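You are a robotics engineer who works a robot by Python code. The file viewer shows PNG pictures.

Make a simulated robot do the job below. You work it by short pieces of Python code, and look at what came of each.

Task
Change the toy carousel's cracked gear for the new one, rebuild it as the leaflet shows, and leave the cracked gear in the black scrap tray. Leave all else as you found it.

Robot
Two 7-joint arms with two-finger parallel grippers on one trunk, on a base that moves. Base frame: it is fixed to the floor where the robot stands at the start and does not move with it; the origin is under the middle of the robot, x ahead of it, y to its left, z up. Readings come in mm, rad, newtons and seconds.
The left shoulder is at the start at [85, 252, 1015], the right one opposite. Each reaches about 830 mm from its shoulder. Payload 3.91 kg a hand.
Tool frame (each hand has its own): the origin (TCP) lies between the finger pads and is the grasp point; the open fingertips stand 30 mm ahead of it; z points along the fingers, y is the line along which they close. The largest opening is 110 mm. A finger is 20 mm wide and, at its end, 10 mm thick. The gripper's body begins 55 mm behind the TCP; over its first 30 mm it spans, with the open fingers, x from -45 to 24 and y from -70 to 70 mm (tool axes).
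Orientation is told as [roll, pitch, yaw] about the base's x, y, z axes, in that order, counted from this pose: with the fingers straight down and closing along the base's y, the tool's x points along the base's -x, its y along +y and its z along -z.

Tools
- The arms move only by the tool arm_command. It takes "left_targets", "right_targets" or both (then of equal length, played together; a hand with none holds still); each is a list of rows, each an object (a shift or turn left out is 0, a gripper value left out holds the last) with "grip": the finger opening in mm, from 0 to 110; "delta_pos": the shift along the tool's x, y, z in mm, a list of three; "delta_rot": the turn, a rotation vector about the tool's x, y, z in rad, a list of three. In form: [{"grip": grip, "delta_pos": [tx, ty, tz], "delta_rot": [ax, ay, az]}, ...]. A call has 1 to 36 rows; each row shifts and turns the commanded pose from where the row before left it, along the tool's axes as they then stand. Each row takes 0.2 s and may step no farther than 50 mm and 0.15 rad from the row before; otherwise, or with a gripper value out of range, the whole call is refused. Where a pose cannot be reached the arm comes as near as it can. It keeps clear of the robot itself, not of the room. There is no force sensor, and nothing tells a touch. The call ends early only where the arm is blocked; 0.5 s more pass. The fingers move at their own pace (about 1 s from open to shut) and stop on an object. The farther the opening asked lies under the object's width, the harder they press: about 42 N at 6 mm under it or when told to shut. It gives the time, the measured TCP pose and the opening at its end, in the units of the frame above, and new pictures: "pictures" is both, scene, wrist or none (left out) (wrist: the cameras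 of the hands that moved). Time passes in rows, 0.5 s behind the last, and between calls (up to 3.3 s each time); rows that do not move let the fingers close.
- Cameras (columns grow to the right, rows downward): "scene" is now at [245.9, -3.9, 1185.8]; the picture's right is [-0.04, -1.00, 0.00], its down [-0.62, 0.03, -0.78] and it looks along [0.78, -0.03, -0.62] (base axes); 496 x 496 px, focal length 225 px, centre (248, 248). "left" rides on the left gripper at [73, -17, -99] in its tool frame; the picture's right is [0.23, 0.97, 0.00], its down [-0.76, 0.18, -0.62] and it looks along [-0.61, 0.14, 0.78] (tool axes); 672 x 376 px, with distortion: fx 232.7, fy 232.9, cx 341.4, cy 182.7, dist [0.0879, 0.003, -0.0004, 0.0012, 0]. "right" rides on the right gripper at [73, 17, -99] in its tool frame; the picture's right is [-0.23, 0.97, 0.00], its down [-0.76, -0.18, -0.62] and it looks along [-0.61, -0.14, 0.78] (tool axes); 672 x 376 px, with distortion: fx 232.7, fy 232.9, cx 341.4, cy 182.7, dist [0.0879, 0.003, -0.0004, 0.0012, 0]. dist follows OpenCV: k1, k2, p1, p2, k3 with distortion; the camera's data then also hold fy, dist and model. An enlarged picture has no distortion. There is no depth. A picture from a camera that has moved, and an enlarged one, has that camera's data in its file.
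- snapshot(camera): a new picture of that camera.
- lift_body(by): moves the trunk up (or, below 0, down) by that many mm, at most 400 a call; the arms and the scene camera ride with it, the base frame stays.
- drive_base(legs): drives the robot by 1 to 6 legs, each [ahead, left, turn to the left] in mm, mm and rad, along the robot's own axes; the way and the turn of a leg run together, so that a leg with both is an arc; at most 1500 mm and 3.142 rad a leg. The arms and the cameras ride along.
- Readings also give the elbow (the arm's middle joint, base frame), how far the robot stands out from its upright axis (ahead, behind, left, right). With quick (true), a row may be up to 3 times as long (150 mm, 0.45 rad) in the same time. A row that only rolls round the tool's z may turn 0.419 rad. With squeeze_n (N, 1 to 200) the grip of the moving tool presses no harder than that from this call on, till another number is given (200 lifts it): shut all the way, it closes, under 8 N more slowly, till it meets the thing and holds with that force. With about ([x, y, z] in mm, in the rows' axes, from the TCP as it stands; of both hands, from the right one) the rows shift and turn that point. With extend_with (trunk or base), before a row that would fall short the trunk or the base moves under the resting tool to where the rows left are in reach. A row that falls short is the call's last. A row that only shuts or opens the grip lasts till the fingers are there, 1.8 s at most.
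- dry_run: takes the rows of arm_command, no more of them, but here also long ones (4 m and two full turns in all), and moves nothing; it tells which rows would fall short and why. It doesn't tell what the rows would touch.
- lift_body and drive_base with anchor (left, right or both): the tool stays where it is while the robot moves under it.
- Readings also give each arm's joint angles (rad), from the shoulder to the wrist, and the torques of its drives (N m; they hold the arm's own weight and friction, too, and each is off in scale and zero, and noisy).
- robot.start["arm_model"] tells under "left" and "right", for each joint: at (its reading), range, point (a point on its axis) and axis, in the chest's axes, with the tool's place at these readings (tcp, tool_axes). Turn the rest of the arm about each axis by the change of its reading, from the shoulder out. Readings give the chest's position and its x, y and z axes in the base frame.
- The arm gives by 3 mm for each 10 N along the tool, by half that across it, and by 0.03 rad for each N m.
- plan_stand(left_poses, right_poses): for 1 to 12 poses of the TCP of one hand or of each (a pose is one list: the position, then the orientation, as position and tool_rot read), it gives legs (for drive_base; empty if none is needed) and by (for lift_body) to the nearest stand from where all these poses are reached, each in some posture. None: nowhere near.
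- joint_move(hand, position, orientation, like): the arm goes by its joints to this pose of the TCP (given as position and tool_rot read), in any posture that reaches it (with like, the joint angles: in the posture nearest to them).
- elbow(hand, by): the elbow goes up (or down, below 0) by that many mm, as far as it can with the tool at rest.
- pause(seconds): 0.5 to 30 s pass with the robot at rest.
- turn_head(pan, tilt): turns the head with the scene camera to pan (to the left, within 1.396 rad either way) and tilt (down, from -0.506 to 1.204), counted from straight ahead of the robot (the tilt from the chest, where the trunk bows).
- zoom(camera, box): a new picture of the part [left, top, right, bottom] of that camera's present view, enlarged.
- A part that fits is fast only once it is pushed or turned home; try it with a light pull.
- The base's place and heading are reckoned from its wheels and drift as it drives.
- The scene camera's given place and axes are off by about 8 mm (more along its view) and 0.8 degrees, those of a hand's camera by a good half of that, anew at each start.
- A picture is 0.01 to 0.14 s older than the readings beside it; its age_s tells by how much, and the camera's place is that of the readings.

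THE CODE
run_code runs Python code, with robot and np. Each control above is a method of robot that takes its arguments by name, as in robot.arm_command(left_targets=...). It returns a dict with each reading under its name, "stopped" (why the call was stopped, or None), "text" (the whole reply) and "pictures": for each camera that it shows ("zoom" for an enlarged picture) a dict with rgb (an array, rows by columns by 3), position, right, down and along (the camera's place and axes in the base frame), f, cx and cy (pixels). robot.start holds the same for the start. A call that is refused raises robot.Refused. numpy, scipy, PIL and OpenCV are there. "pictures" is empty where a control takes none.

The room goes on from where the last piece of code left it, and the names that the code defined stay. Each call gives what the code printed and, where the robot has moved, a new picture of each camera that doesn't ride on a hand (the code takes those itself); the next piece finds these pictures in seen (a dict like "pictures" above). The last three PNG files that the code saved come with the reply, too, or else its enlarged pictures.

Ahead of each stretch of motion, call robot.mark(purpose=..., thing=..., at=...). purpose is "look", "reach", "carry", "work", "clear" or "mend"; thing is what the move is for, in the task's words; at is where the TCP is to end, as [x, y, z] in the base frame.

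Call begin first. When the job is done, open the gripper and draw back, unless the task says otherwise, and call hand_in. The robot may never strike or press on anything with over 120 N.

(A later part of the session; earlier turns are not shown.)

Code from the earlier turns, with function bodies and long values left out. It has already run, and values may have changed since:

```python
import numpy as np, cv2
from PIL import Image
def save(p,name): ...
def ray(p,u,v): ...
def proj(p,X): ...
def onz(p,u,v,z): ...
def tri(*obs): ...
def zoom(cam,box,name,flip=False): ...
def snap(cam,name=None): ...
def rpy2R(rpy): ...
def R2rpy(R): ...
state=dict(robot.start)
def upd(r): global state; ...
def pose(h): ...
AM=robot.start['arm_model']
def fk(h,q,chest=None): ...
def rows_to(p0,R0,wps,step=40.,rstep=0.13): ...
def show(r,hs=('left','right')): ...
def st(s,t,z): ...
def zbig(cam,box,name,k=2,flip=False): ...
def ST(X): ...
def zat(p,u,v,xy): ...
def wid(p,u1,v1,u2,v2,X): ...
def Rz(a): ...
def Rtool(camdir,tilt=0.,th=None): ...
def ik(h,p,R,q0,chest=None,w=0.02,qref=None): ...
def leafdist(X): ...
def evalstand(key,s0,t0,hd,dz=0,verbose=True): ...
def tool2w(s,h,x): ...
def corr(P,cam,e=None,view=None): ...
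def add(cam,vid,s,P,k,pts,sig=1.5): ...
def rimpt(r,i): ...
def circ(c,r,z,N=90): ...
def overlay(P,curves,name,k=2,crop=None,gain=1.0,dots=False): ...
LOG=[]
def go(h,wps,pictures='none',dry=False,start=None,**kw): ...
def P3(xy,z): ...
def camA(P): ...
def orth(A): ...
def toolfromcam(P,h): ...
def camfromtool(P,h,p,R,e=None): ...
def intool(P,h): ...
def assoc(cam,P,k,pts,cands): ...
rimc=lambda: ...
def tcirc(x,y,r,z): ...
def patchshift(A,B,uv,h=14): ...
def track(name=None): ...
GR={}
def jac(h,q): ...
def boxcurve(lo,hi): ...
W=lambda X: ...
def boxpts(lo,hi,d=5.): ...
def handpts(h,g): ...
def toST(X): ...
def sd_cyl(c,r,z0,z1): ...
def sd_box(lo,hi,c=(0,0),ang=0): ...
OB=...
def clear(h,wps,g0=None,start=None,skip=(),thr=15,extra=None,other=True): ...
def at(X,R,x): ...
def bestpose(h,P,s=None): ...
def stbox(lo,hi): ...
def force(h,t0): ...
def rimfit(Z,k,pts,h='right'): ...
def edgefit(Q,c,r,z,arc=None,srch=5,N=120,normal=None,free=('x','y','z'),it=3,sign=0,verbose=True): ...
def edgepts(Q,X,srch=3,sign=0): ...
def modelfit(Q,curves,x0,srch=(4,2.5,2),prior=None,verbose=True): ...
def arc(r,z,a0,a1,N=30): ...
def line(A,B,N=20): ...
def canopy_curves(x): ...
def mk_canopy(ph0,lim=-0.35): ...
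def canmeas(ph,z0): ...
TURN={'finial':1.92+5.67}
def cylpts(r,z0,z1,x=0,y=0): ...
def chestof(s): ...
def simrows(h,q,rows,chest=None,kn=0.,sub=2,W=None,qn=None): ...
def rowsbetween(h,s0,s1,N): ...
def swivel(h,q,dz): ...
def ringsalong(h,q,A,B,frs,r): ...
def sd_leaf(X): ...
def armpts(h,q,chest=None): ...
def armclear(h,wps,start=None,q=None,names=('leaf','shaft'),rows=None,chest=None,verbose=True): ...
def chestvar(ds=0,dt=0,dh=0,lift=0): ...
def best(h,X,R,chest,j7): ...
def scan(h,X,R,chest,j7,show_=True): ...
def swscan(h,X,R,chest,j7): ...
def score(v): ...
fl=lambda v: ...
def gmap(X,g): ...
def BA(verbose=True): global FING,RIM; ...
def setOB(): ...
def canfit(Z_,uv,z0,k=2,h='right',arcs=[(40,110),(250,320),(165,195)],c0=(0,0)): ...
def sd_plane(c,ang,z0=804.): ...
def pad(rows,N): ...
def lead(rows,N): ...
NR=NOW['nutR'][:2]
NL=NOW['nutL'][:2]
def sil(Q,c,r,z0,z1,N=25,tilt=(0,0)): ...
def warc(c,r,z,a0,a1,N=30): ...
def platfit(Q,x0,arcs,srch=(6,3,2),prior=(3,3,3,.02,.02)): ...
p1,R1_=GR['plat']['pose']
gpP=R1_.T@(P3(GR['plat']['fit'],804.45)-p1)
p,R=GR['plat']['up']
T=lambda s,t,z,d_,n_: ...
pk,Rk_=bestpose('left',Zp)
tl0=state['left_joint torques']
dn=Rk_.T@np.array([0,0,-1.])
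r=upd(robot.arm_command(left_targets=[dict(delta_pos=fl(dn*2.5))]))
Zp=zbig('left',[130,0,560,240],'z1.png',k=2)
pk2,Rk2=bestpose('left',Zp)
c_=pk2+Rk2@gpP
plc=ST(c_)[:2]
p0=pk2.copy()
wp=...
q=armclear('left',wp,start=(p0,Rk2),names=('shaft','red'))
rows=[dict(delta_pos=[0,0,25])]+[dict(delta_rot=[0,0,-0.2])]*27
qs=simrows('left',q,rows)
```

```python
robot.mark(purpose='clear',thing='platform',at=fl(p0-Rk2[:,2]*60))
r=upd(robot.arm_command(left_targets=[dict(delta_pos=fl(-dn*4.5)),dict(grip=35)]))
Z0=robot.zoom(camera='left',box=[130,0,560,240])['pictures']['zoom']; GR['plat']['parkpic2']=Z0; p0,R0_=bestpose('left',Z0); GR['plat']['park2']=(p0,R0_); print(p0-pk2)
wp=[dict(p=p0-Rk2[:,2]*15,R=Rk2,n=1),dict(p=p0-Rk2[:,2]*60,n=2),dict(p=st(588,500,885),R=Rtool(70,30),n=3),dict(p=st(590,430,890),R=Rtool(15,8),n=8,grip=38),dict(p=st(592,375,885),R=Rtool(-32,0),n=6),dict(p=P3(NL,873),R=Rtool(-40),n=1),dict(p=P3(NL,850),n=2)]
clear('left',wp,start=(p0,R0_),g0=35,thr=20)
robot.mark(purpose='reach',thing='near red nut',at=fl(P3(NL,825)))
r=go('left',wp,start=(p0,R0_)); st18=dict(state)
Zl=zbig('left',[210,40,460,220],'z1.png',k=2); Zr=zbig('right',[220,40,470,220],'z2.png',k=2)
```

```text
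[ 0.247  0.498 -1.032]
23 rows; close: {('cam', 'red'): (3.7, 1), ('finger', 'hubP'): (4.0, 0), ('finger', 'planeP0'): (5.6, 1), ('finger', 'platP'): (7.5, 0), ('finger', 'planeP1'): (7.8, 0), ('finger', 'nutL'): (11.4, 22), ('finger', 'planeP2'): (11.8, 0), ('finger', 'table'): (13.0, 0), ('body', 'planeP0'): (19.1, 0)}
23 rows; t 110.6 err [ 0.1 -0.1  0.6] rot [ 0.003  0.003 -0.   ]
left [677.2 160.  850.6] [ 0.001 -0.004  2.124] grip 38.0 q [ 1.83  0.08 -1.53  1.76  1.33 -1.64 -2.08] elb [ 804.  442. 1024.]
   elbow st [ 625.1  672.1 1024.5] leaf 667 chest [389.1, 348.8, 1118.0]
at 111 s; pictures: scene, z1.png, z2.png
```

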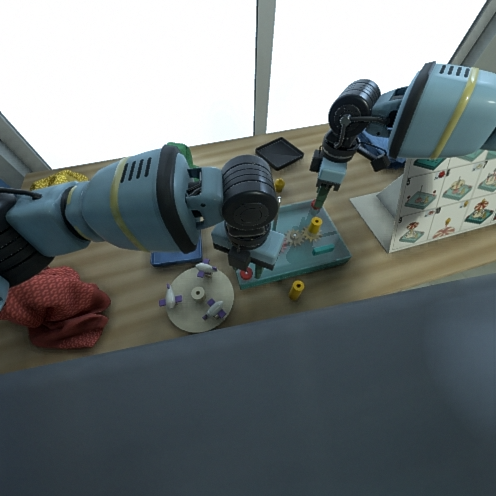

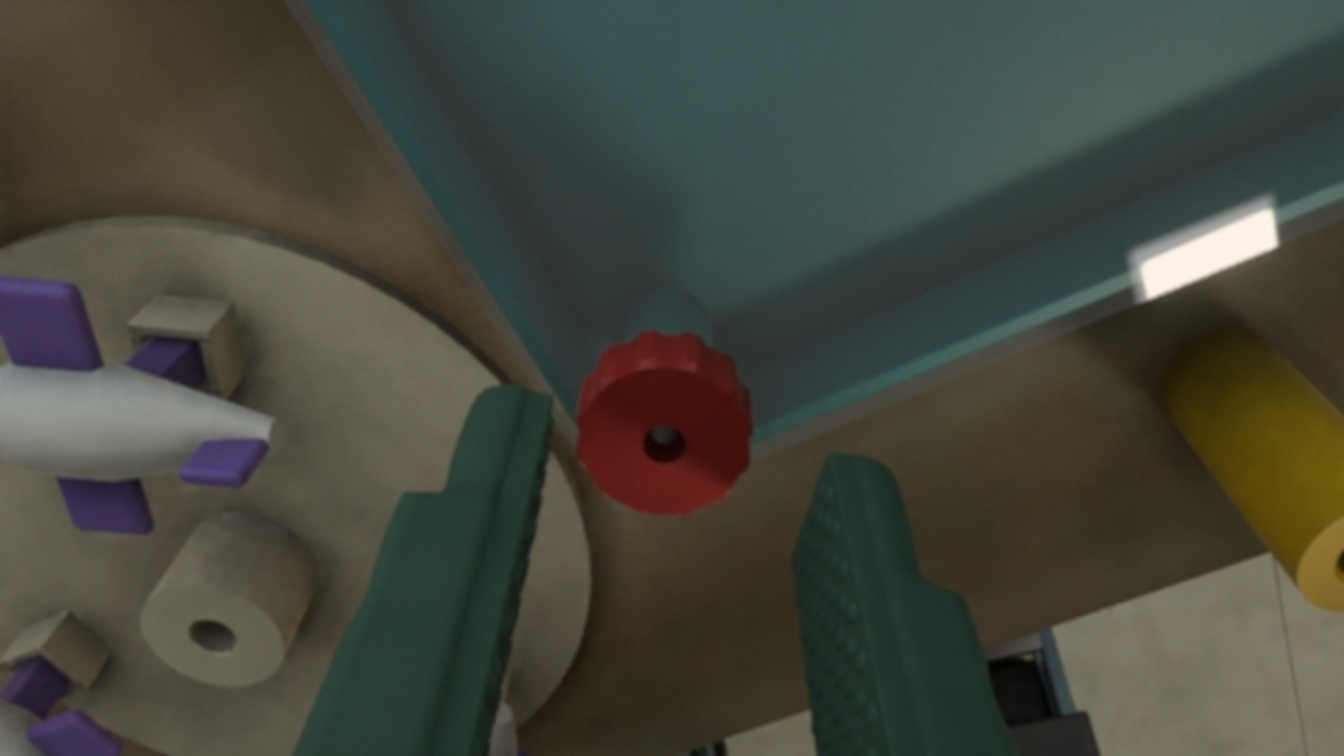

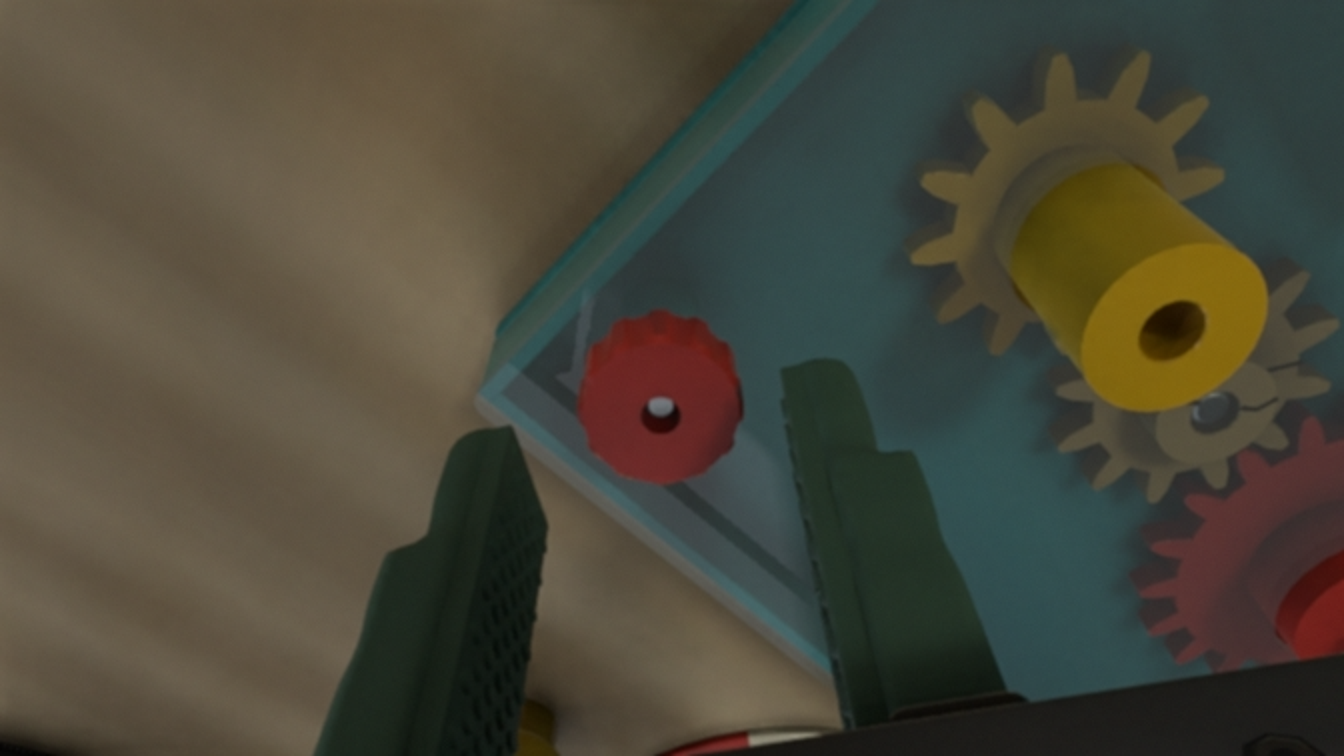

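```python
NBOX={'left':[210,40,460,220],'right':[220,40,470,220]}
def nutmeas(h,z0,c0=(0,0),name=None,rn=12.9,fixz=False,srch=12,Z_=None):
    Z_=robot.zoom(camera=h,box=NBOX[h])['pictures']['zoom'] if Z_ is None else Z_; Q=intool(Z_,h)
    # coarse: darkest ring near the predicted hole
    im=cv2.GaussianBlur(Z_['rgb'].astype(np.float32),(0,0),1); best=None
    for dx in np.arange(-3.5,3.6,0.5):
        for dy in np.arange(-3.5,3.6,0.5):
            c=(c0[0]+dx,c0[1]+dy); a_=proj(Q,circ(c,2.5,z0,24))-.5; b_=proj(Q,circ(c,4.2,z0,24))-.5
            g=lambda U:cv2.remap(im,U[:,0:1].astype(np.float32),U[:,1:2].astype(np.float32),cv2.INTER_LINEAR)[:,0]
            A_,B_=g(a_),g(b_); s_=np.mean((B_[:,0]-B_[:,1])-(A_[:,0]-A_[:,1]))
            if best is None or s_>best[0]: best=(s_,c)
    c=best[1]
    cv_=lambda x:[arc(x[3],x[2],0,355,50)+[x[0],x[1],0],arc(x[4],x[2],125,235,50)+[x[0],x[1],0]]
    x=modelfit(Q,cv_,[c[0],c[1],z0,3.2,rn],srch=(4,3,2),prior=[3,3,0.01 if fixz else 1.0,0.5,0.5 if fixz else 0.02],verbose=False)
    if name: overlay(Q,[circ(x,x[3],x[2]),circ(x,x[4],x[2])],name,dots=True)
    return x,Z_
NM={}
for h,Z_ in(('left',Zl),('right',Zr)):
    p,R=bestpose(h,Z_); x,_=nutmeas(h,p[2]-809.1,fixz=True,name='z_%s.png'%h,Z_=Z_); NM[h]=x; print(h,x.round(2),'world',(p+R@x[:3]).round(1))
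print(NL,NR)
```

```text
left [-0.39 -2.41 40.32  3.25 12.94] world [678.2 161.4 809.1]
right [-0.7   0.3  43.08  3.32 13.23] world [ 735.3 -103.4  809.1]
[677.142 160.144] [ 734.836 -104.212]
at 111 s; pictures: z_left.png, z_right.png
```

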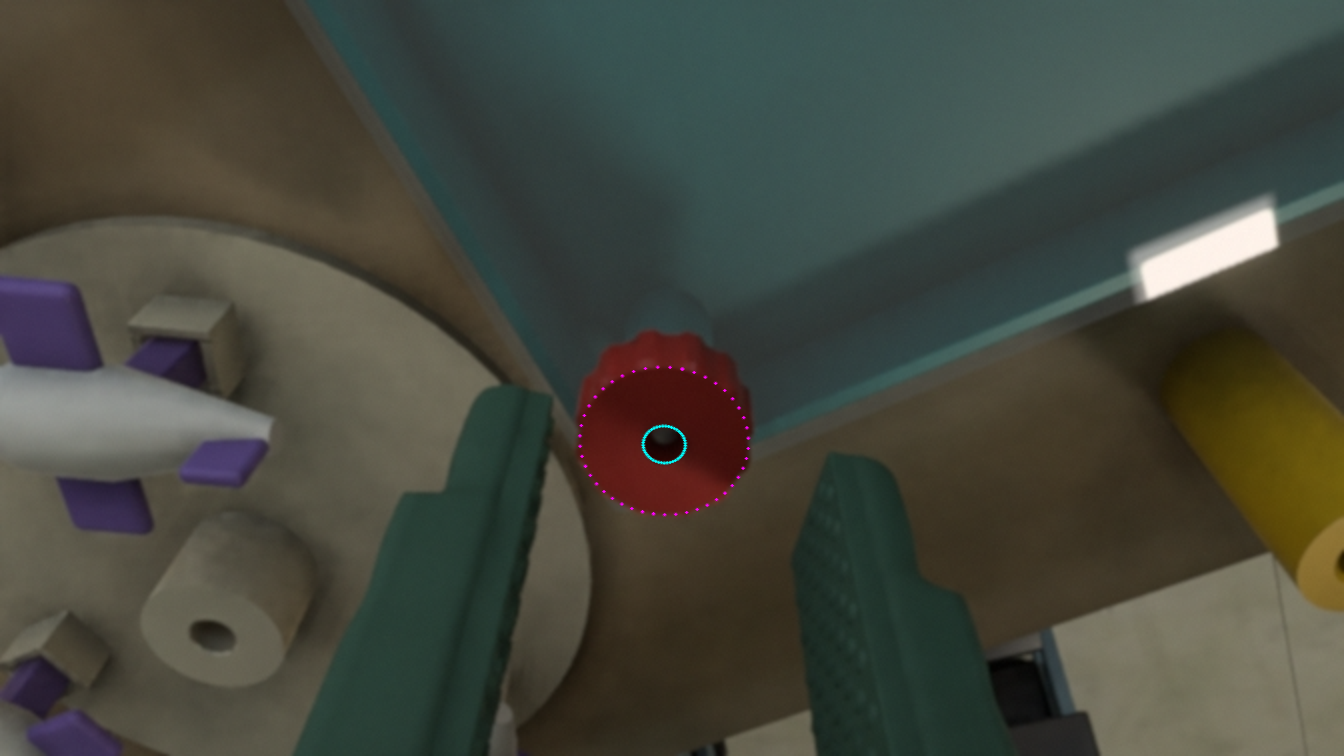

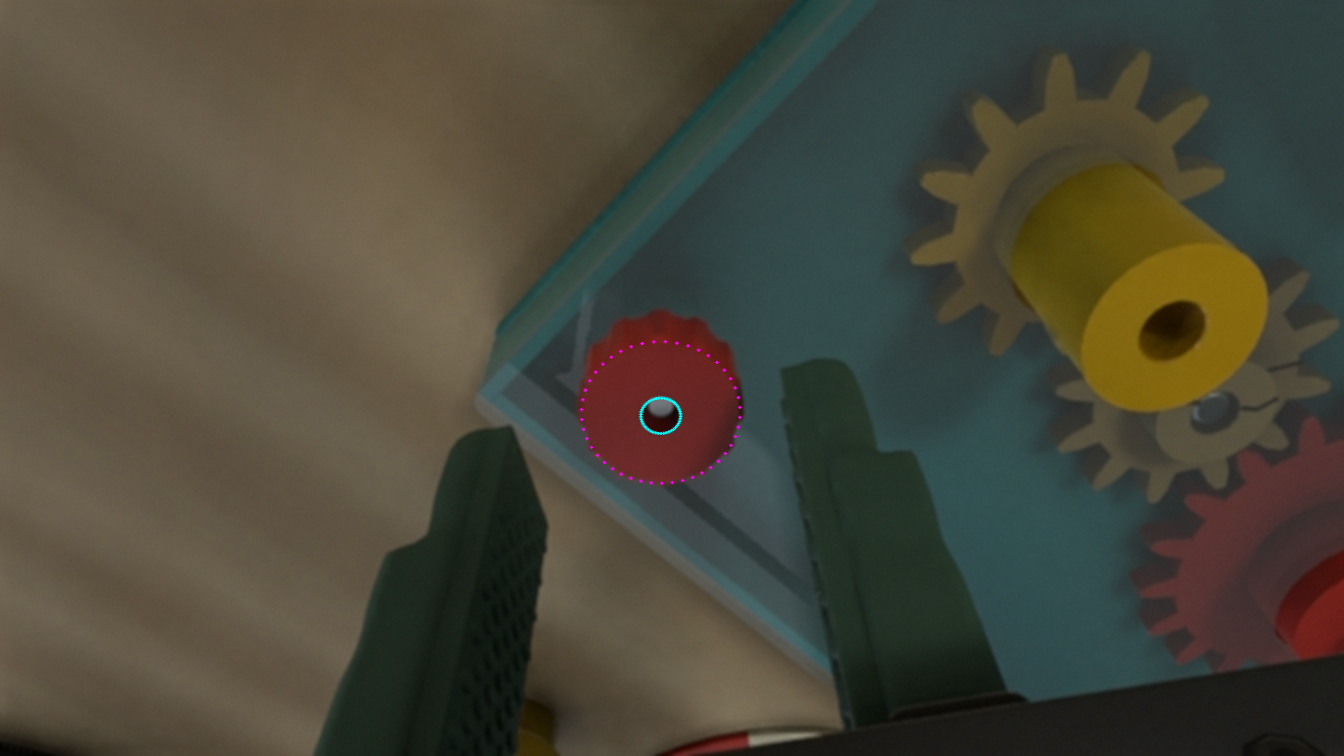

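```python
ZN=16.5
rows={h:[dict(delta_pos=[float(NM[h][0]),float(NM[h][1]),float(NM[h][2]-ZN-12)],grip=36),dict(delta_pos=[0,0,8]),dict(delta_pos=[0,0,4])] for h in NM}
robot.mark(purpose='reach',thing='both red nuts',at=fl(P3(NL,825.6)))
r=upd(robot.arm_command(left_targets=rows['left'],right_targets=rows['right'])); show(r)
T0={h:state[h+'_joint torques'] for h in NM}
for h in NM:
    Z_=robot.zoom(camera=h,box=NBOX[h])['pictures']['zoom']; p,R=bestpose(h,Z_)
    x,_=nutmeas(h,p[2]-809.1,fixz=True,name='z_%s.png'%h,Z_=Z_); NM[h]=x; print(h,x.round(2),'world',(p+R@x[:3]).round(1))
armclear('right',None,rows=[dict(delta_rot=[0,0,-0.403])]*13)
```

```text
left [680.3 161.9 825.9] [ 0.002 -0.004  2.12 ] grip 35.7 q [ 1.8   0.09 -1.57  1.75  1.3  -1.6  -2.1 ] elb [ 803.  444. 1018.]
right [ 734.6 -103.4  825.1] [ 0.002 -0.003  0.657] grip 35.8 q [ 2.03  0.8  -1.78  1.6  -1.61  1.33  2.88] elb [ 446. -191. 1091.]
left [-0.48  1.55 17.03  3.25 12.86] world [678.1 161.8 809.1]
right [-1.37 -0.9  16.2   3.31 13.09] world [ 735.7 -102.9  809.1]
arm clear {'leaf': (19, 0), 'shaft': (130, 0), 'left': (175, 0)} min joint margins [0.91 1.2  0.75 0.91 1.26 0.68 0.53] end q [ 2.06  0.8  -1.82  1.6  -1.59  1.31 -2.36] elb [ 486.  -40. 1095.]
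at 111 s; pictures: scene, z_left.png, z_right.png
```

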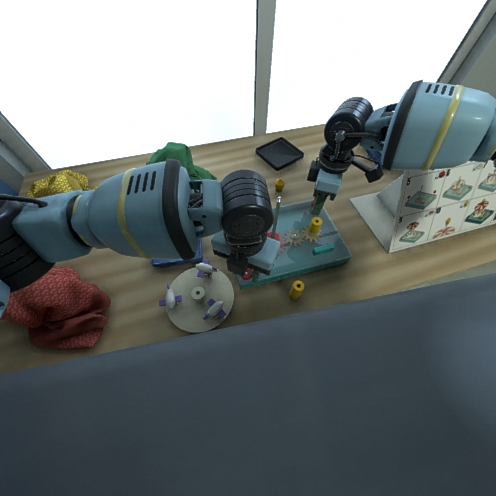

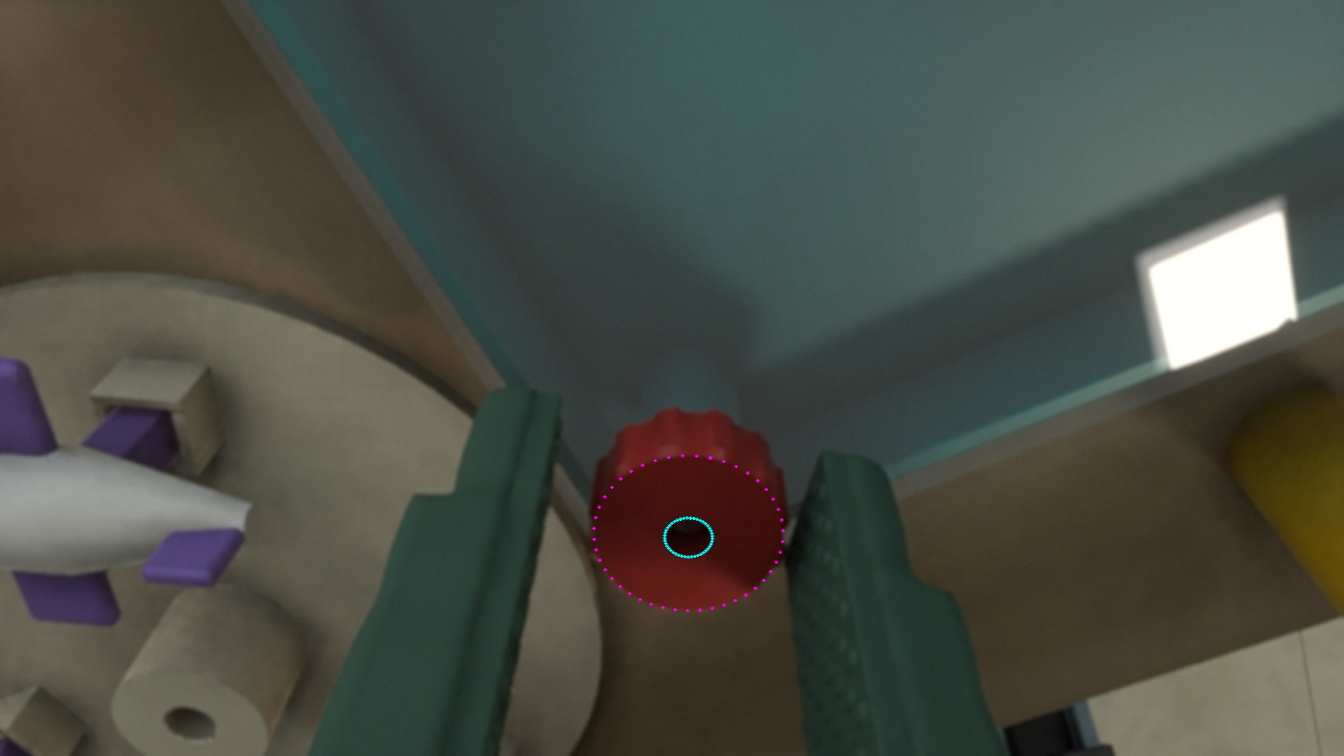

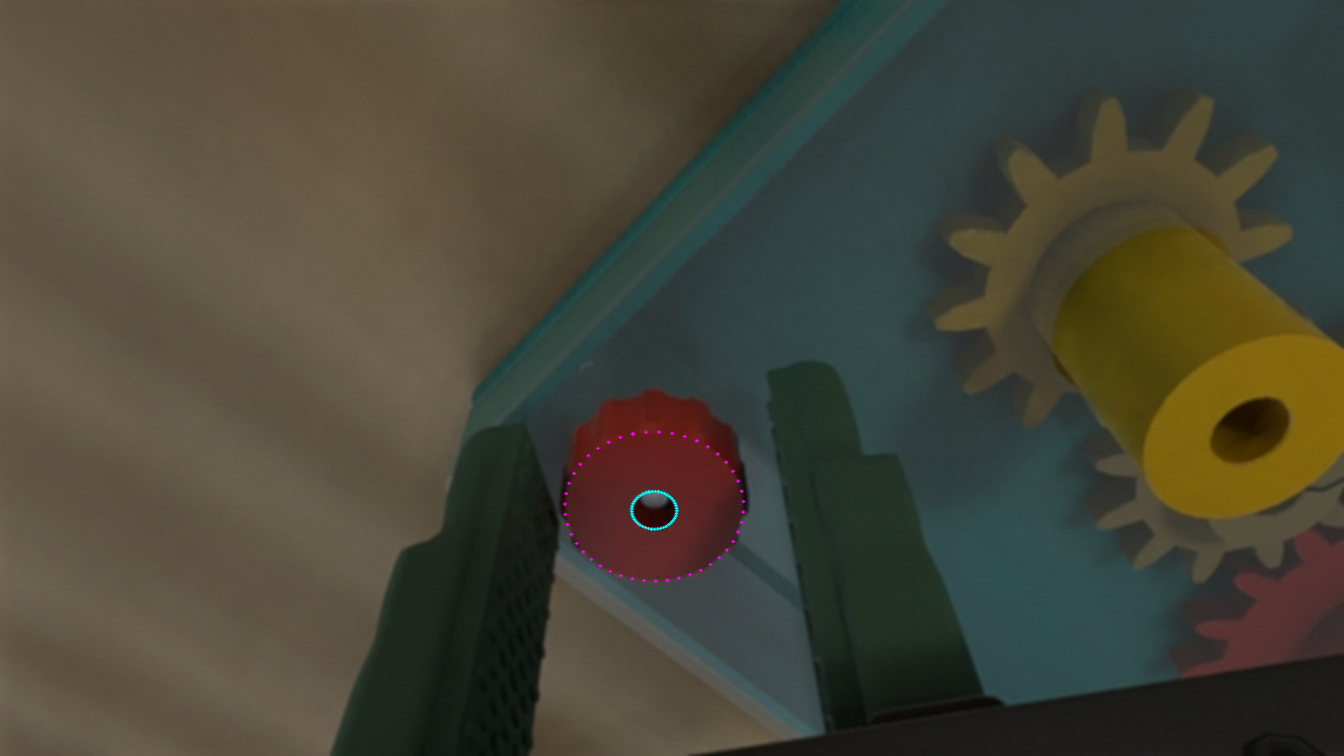

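```python
def both(rows,**kw):
    N=max(len(v) for v in rows.values())
    r=upd(robot.arm_command(**{h+'_targets':pad(v,N) for h,v in rows.items()},**kw))
    if r.get('stopped'): print('STOPPED',r['stopped'])
    return r
robot.mark(purpose='work',thing='both red nuts',at=fl(P3(NL,830)))
r=both({h:[dict(delta_pos=[float(NM[h][0]),float(NM[h][1]),0],grip=30),dict(grip=0)] for h in NM}); show(r)
for h in NM:
    x,Z_=nutmeas(h,NM[h][2],fixz=True); print(h,x.round(2)); GR['nut'+h]=dict(pic=Z_,pose=bestpose(h,Z_),x=x)
track()
r=both({h:[dict(delta_rot=[0,0,-0.1]),dict(delta_rot=[0,0,-0.3])]+[dict(delta_rot=[0,0,-0.403],delta_pos=[0,0,-0.9/12])]*12 for h in NM}); show(r)
TURN['nuts']=5.24
for h in NM:
    x,Z_=nutmeas(h,NM[h][2],fixz=True,name='z_%s.png'%h); print(h,x.round(2),force(h,T0[h]))
track()
```

```text
left [678.6 161.3 826.6] [ 0.002 -0.002  2.12 ] grip 26.7 q [ 1.8   0.09 -1.57  1.75  1.3  -1.6  -2.1 ] elb [ 801.  446. 1018.]
right [ 735.3 -104.   825.9] [ 0.002 -0.003  0.657] grip 26.2 q [ 2.03  0.8  -1.78  1.59 -1.61  1.33  2.88] elb [ 450. -187. 1089.]
left [-0.08  0.05 17.03  3.25 12.83]
right [-0.16 -0.07 16.2   3.32 13.07]
wFL [0.21 0.12] 0.95 | wFR [-1.03 -0.8 ] 0.85 | blueFL [0.53 0.9 ] 0.93 | blueFR [ 5.91 -2.64] 0.72 | foot [ 1.52 -2.87] 0.99 | 
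left [677.8 160.2 826.3] [0.002 0.    1.078] grip 26.7 q [ 1.38 -0.   -1.15  1.75  0.88 -2.01  2.93] elb [731. 443. 903.]
right [ 735.6 -103.6  826.1] [ 0.     0.001 -0.385] grip 26.2 q [ 2.06  0.79 -1.82  1.59 -1.59  1.31 -2.37] elb [ 451. -191. 1096.]
left [-0.04 -0.   17.03  3.22 12.8 ] [-9.8  5.1  5.4]
right [-0.18 -0.04 16.2   3.28 13.08] [ 4.3 -1.9 -2.5]
wFR [-1.14 -0.34] 0.87 | foot [-6.44 -1.69] 0.79 |
at 115 s; pictures: scene, z_left.png, z_right.png, trk.png
```

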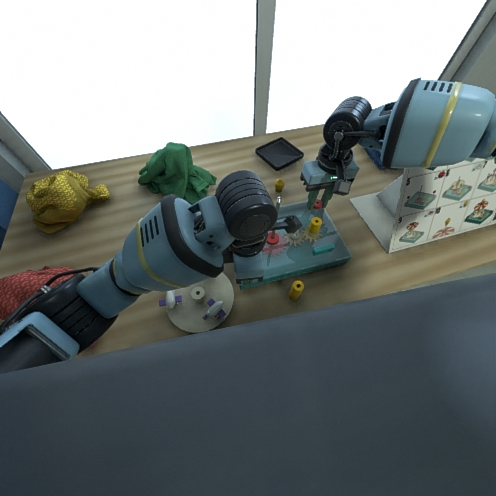

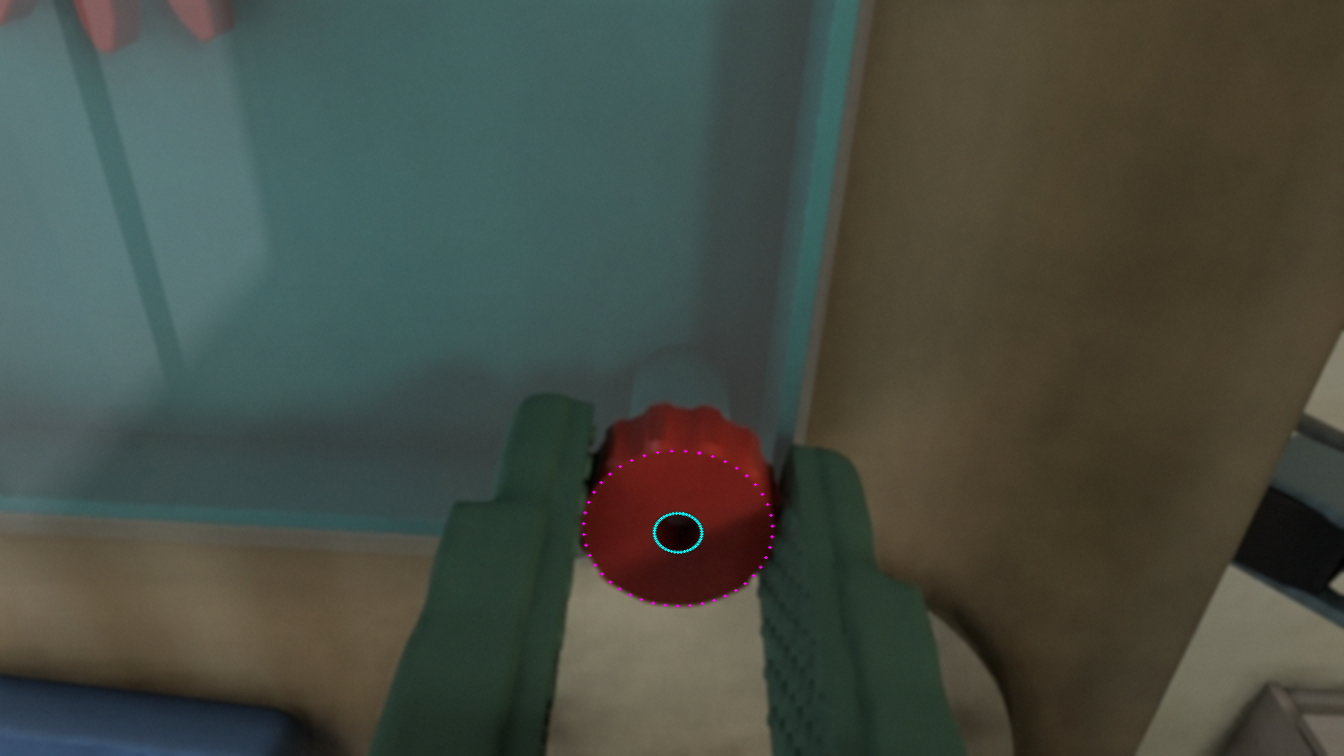

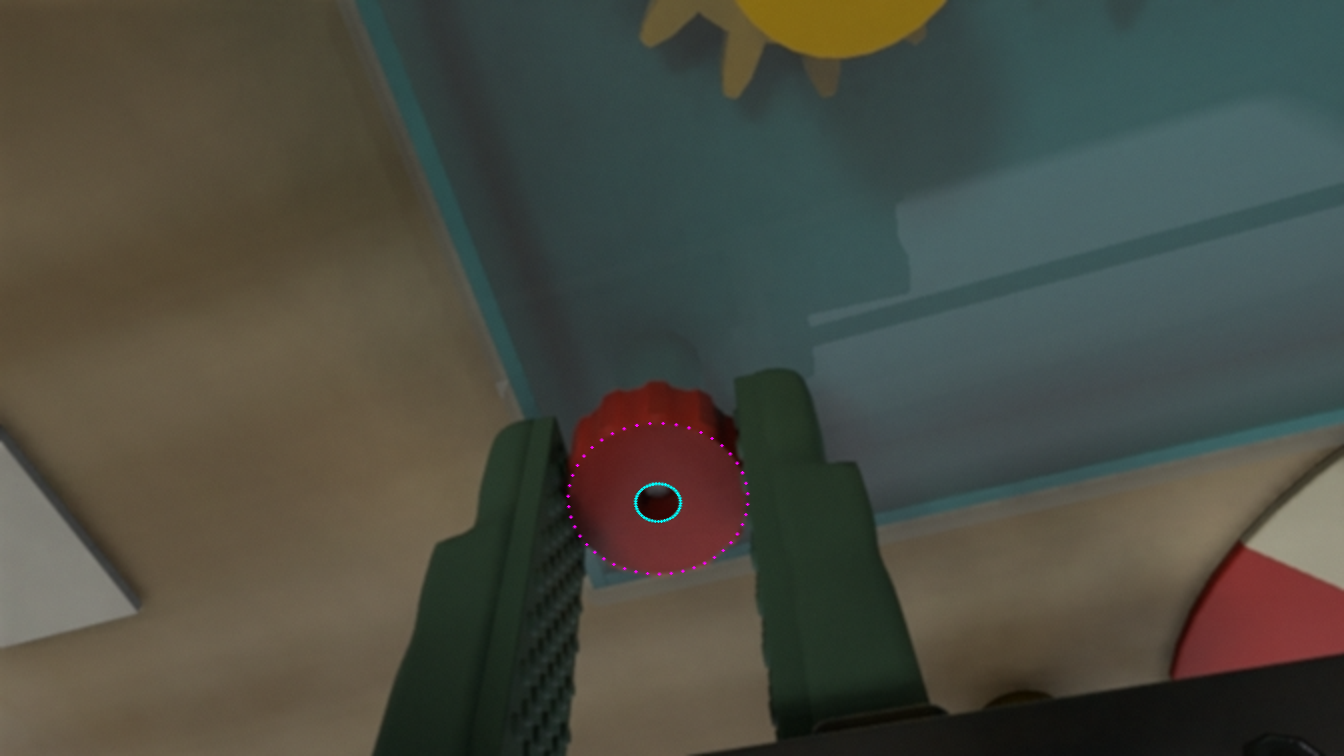

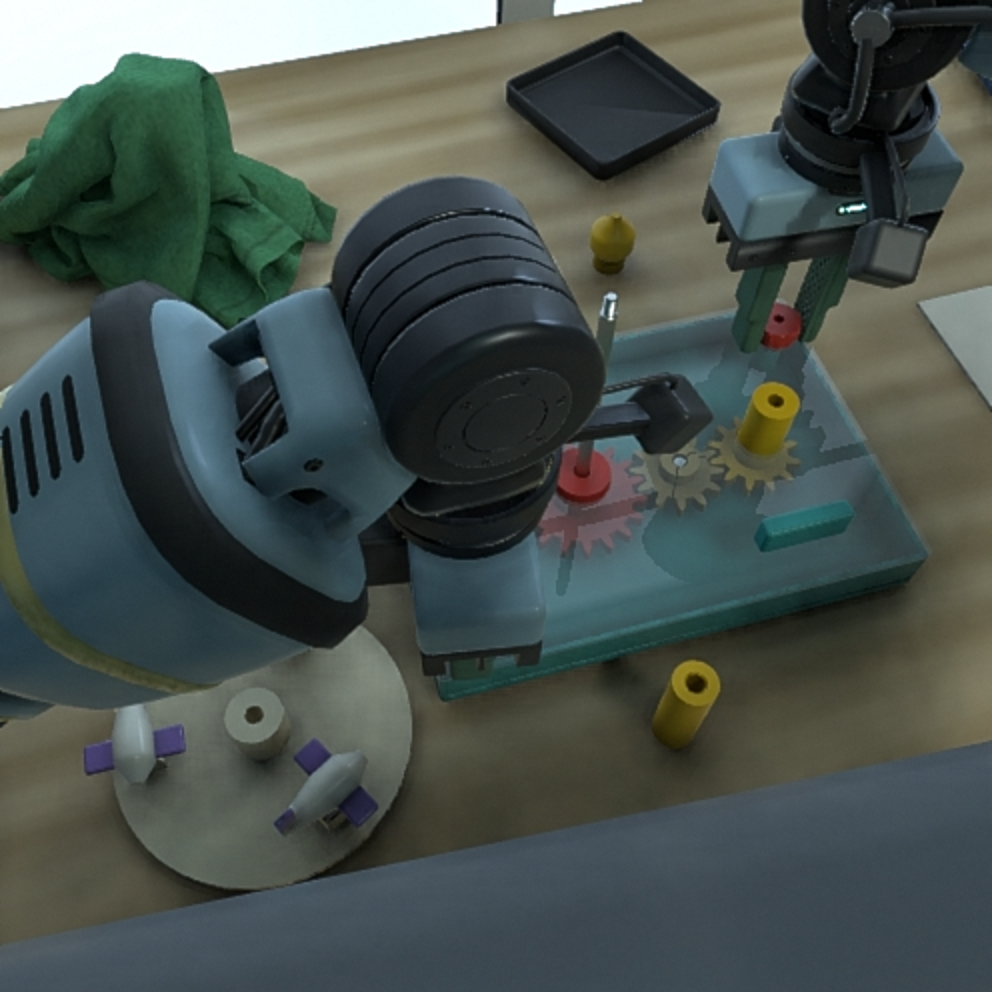

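```python
import inspect
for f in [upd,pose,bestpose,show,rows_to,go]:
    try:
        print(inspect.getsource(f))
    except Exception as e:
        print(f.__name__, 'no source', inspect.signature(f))
print(state['text'])
print(NM, NBOX)
print(np.array(AM['left']['range']), np.array(AM['right']['range']))
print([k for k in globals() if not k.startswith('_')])
```

```text
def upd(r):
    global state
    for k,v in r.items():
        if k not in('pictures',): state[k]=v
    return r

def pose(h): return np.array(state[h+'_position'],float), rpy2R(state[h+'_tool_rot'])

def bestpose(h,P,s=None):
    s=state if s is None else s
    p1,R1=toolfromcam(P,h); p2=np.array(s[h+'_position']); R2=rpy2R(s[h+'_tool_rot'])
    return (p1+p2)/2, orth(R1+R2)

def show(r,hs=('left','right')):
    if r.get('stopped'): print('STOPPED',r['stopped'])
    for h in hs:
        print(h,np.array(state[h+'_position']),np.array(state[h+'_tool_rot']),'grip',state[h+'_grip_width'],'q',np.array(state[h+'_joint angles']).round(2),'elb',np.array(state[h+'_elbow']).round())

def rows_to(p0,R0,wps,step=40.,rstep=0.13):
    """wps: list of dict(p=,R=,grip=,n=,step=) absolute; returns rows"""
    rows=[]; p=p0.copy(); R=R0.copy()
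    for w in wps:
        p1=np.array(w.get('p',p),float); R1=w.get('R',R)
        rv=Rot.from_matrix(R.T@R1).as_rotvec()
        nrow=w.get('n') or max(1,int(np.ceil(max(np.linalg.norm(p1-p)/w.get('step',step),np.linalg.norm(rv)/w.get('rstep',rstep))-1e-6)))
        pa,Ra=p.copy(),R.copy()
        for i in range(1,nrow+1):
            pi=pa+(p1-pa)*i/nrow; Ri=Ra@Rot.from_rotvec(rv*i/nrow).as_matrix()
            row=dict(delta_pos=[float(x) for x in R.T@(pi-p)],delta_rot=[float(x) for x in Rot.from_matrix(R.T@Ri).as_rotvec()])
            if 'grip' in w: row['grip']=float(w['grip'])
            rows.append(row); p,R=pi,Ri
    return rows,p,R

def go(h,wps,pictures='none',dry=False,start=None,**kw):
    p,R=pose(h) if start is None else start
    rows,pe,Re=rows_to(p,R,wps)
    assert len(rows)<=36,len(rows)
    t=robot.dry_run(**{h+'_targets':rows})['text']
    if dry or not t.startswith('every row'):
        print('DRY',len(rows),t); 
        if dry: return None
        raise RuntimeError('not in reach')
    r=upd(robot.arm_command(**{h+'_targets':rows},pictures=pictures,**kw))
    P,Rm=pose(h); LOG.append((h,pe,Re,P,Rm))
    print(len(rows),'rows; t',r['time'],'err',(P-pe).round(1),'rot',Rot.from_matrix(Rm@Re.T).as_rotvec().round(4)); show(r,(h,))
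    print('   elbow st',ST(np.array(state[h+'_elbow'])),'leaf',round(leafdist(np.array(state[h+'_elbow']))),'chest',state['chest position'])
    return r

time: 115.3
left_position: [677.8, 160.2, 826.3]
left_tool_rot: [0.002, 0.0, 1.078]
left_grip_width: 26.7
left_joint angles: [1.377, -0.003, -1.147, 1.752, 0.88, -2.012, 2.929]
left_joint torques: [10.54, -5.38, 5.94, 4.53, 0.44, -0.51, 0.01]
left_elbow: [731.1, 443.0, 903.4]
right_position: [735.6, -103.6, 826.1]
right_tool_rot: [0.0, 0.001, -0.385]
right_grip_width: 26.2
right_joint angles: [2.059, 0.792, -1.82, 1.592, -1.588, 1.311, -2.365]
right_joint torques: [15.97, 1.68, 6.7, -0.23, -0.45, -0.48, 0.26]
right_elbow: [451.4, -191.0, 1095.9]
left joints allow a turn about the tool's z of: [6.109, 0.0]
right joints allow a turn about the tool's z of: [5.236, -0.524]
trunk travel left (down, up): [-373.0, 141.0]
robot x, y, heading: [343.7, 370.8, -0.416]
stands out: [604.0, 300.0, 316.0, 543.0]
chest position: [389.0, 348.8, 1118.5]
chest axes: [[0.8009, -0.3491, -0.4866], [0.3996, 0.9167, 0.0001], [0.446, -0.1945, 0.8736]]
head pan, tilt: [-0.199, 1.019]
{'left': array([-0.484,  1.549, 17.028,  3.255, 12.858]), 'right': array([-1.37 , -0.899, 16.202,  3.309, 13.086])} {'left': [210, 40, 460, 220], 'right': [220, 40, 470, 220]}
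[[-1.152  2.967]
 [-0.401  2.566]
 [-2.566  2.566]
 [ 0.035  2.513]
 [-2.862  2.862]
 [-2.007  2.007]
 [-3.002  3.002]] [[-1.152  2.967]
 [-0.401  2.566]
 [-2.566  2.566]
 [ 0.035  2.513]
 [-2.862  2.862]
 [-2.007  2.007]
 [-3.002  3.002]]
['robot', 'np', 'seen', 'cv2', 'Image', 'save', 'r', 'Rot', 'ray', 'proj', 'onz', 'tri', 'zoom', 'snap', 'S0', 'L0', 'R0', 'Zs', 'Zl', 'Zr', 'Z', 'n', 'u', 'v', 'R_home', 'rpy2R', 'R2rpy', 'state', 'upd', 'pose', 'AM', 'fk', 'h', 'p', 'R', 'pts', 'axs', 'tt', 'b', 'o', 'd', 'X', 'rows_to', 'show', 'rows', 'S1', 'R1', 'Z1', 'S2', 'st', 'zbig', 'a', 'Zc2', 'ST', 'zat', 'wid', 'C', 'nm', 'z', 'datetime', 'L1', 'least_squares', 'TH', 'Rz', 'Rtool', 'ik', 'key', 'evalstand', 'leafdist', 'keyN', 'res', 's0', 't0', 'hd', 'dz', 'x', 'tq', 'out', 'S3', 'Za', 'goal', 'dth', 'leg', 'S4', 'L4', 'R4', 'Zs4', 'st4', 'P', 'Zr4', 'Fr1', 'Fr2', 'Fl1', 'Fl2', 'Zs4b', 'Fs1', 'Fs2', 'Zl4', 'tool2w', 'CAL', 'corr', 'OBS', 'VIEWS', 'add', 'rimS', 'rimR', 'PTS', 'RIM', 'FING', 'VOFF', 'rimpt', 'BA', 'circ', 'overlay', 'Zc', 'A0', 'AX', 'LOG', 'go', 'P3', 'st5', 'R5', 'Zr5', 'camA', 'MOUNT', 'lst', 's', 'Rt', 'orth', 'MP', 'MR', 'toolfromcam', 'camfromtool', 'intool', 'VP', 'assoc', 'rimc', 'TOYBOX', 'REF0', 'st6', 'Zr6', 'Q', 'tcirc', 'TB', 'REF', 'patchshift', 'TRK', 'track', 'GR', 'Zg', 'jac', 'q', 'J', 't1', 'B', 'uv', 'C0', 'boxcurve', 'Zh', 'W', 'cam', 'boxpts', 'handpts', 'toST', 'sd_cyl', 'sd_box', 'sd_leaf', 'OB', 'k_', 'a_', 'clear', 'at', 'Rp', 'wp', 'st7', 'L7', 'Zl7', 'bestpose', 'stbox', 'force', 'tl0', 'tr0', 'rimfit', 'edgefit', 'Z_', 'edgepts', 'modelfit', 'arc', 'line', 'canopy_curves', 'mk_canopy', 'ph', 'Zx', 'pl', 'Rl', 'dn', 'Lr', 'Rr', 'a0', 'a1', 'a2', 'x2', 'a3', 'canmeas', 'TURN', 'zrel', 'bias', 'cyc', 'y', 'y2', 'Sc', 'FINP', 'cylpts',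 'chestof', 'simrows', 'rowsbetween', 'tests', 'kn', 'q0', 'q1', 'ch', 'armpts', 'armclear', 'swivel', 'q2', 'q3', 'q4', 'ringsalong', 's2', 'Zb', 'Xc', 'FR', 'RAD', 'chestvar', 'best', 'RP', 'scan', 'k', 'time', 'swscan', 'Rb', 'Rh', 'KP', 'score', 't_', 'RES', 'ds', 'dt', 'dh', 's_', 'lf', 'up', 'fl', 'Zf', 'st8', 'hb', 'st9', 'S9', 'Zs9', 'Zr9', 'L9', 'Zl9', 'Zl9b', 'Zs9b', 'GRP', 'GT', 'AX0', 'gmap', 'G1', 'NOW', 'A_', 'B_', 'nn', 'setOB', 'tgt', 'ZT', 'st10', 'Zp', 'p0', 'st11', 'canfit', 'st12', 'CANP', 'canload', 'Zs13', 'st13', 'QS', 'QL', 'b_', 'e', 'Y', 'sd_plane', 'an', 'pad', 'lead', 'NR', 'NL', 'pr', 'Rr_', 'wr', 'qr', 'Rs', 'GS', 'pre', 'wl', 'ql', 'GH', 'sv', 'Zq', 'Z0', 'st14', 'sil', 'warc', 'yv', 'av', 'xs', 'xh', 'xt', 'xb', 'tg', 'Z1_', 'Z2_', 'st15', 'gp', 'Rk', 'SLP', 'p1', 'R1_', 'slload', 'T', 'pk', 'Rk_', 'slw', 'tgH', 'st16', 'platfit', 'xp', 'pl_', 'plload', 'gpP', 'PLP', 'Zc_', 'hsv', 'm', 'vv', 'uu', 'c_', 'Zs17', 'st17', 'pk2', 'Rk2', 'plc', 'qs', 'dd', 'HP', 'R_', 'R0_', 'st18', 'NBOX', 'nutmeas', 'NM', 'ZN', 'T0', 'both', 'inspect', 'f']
at 115 s; pictures: none, as the robot has not moved
```

```python
a=snap('scene'); Image.fromarray(a['rgb']).resize((992,992),Image.BICUBIC).save('s.png')
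b=snap('left'); c=snap('right')
Image.fromarray(np.vstack([b['rgb'],c['rgb']])).resize((1008,1128),Image.BICUBIC).save('lr.png')
```

```text
at 115 s; pictures: s.png, lr.png
```

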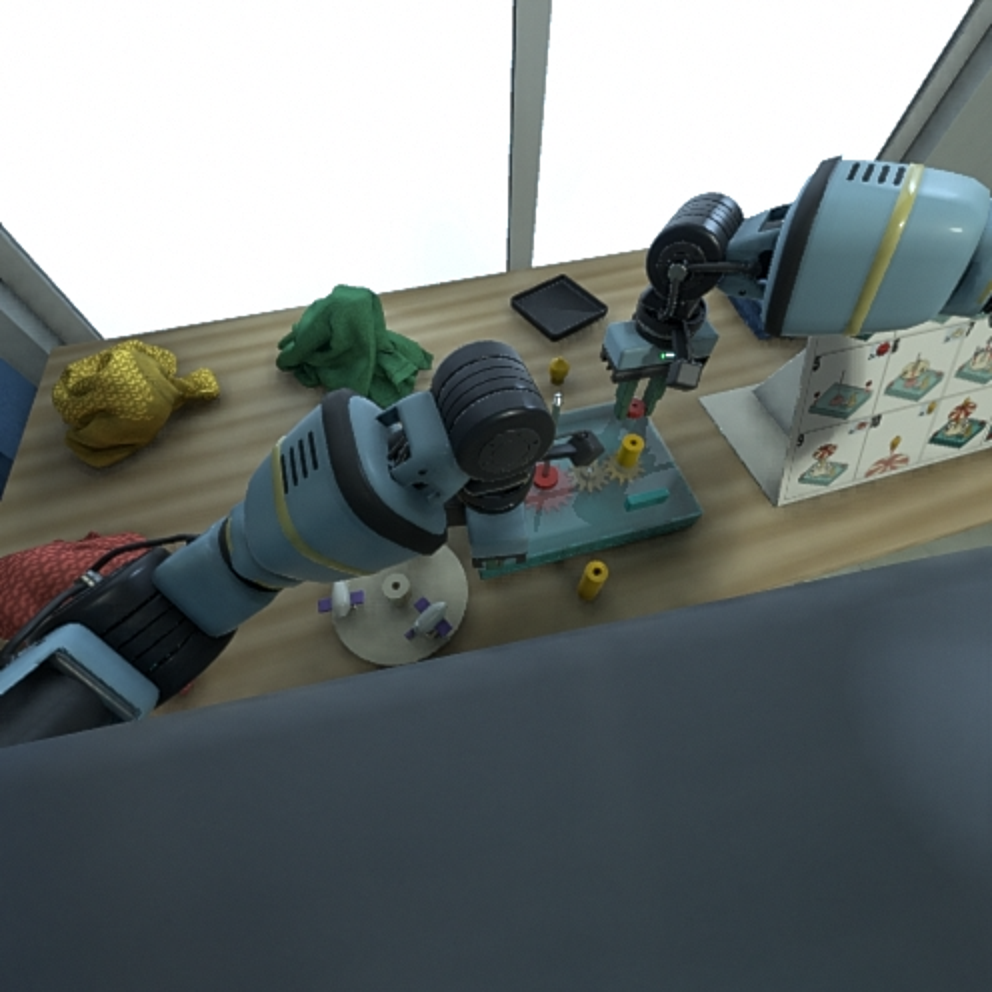

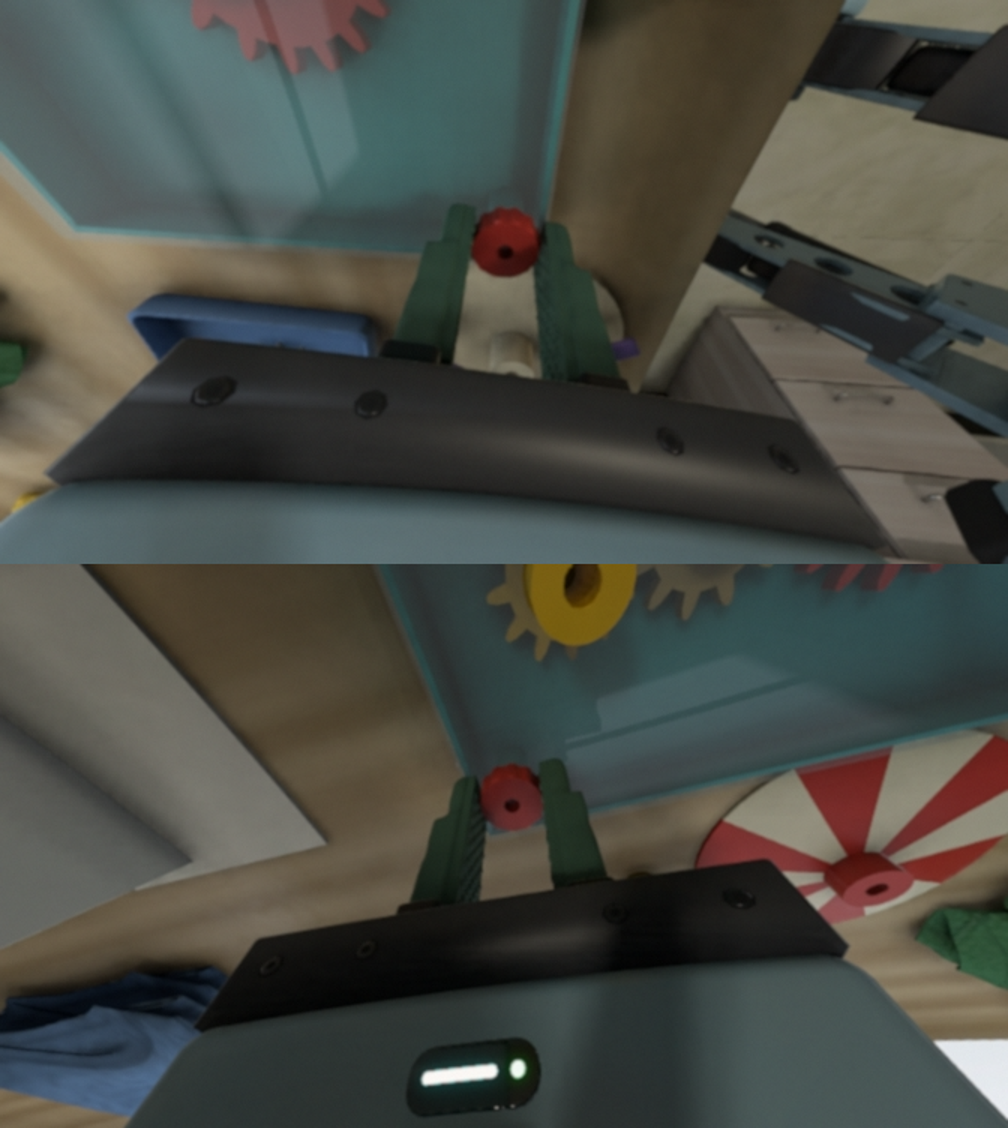

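```python
q=np.array(state['left_joint angles'])
for dz in (0,20,40,60,80,110,140):
    q2=swivel('left',q,dz) if dz else q
    print(dz,q2.round(2),ST(fk('left',q2)[2][3]).round(), fk('left',q2)[2][3].round())
print(ZN.keys() if isinstance(ZN,dict) else type(ZN))
print(T0)
for h in('left','right'):
    x,Z_=nutmeas(h,NM[h][2],name=f'n{h}.png'); print(h,x.round(2))
    x,Z_=nutmeas(h,NM[h][2],fixz=True,Z_=Z_); print(h,x.round(2))
    print(force(h,T0[h]))
print(LOG[-2:])
```

```text
0 [ 1.38 -0.   -1.15  1.75  0.88 -2.01  2.93] [559. 650. 903.] [735. 442. 903.]
20 [ 1.46  0.03 -1.23  1.75  0.98 -1.94  2.99] [575. 659. 923.] [753. 445. 923.]
40 [ 1.54  0.05 -1.31  1.75  1.06 -1.86  3.04] [588. 665. 943.] [767. 447. 943.]
60 [ 1.61  0.07 -1.38  1.75  1.13 -1.79  3.08] [599. 670. 963.] [779. 448. 963.]
80 [ 1.68  0.08 -1.45  1.75  1.2  -1.72  3.11] [608. 672. 983.] [789. 447. 983.]
110 [ 1.79  0.09 -1.56  1.75  1.29 -1.61  3.15] [ 619.  673. 1013.] [ 799.  445. 1013.]
140 [ 1.89  0.09 -1.66  1.75  1.37 -1.5   3.17] [ 626.  672. 1043.] [ 806.  441. 1043.]
<class 'float'>
{'left': [11.9, -2.01, 7.41, 1.11, -0.06, 0.1, 0.03], 'right': [16.05, 1.79, 6.28, 1.13, -0.14, -0.06, 0.28]}
left [-0.64  0.12 17.9   3.25 12.9 ]
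left [-0.04  0.   17.03  3.23 12.79]
[-9.8  5.1  5.4]
right [ 0.86  0.2  14.57  3.24 12.9 ]
right [-0.19 -0.04 16.2   3.28 13.07]
[ 4.3 -1.9 -2.5]
[('left', array([712.002, 278.861, 794.191]), array([[ 0.266,  0.938, -0.223],
       [ 0.718, -0.347, -0.603],
       [-0.643,  0.   , -0.766]]), array([709.6, 279.6, 797.9]), array([[ 0.261,  0.94 , -0.22 ],
       [ 0.72 , -0.341, -0.605],
       [-0.643,  0.   , -0.765]])), ('left', array([677.142, 160.144, 850.   ]), array([[ 0.525, -0.851, -0.   ],
       [-0.851, -0.525, -0.   ],
       [-0.   , -0.   , -1.   ]]), array([677.2, 160. , 850.6]), array([[ 0.525, -0.851, -0.003],
       [-0.851, -0.525,  0.003],
       [-0.004,  0.001, -1.   ]]))]
at 115 s; pictures: nleft.png, nright.png
```

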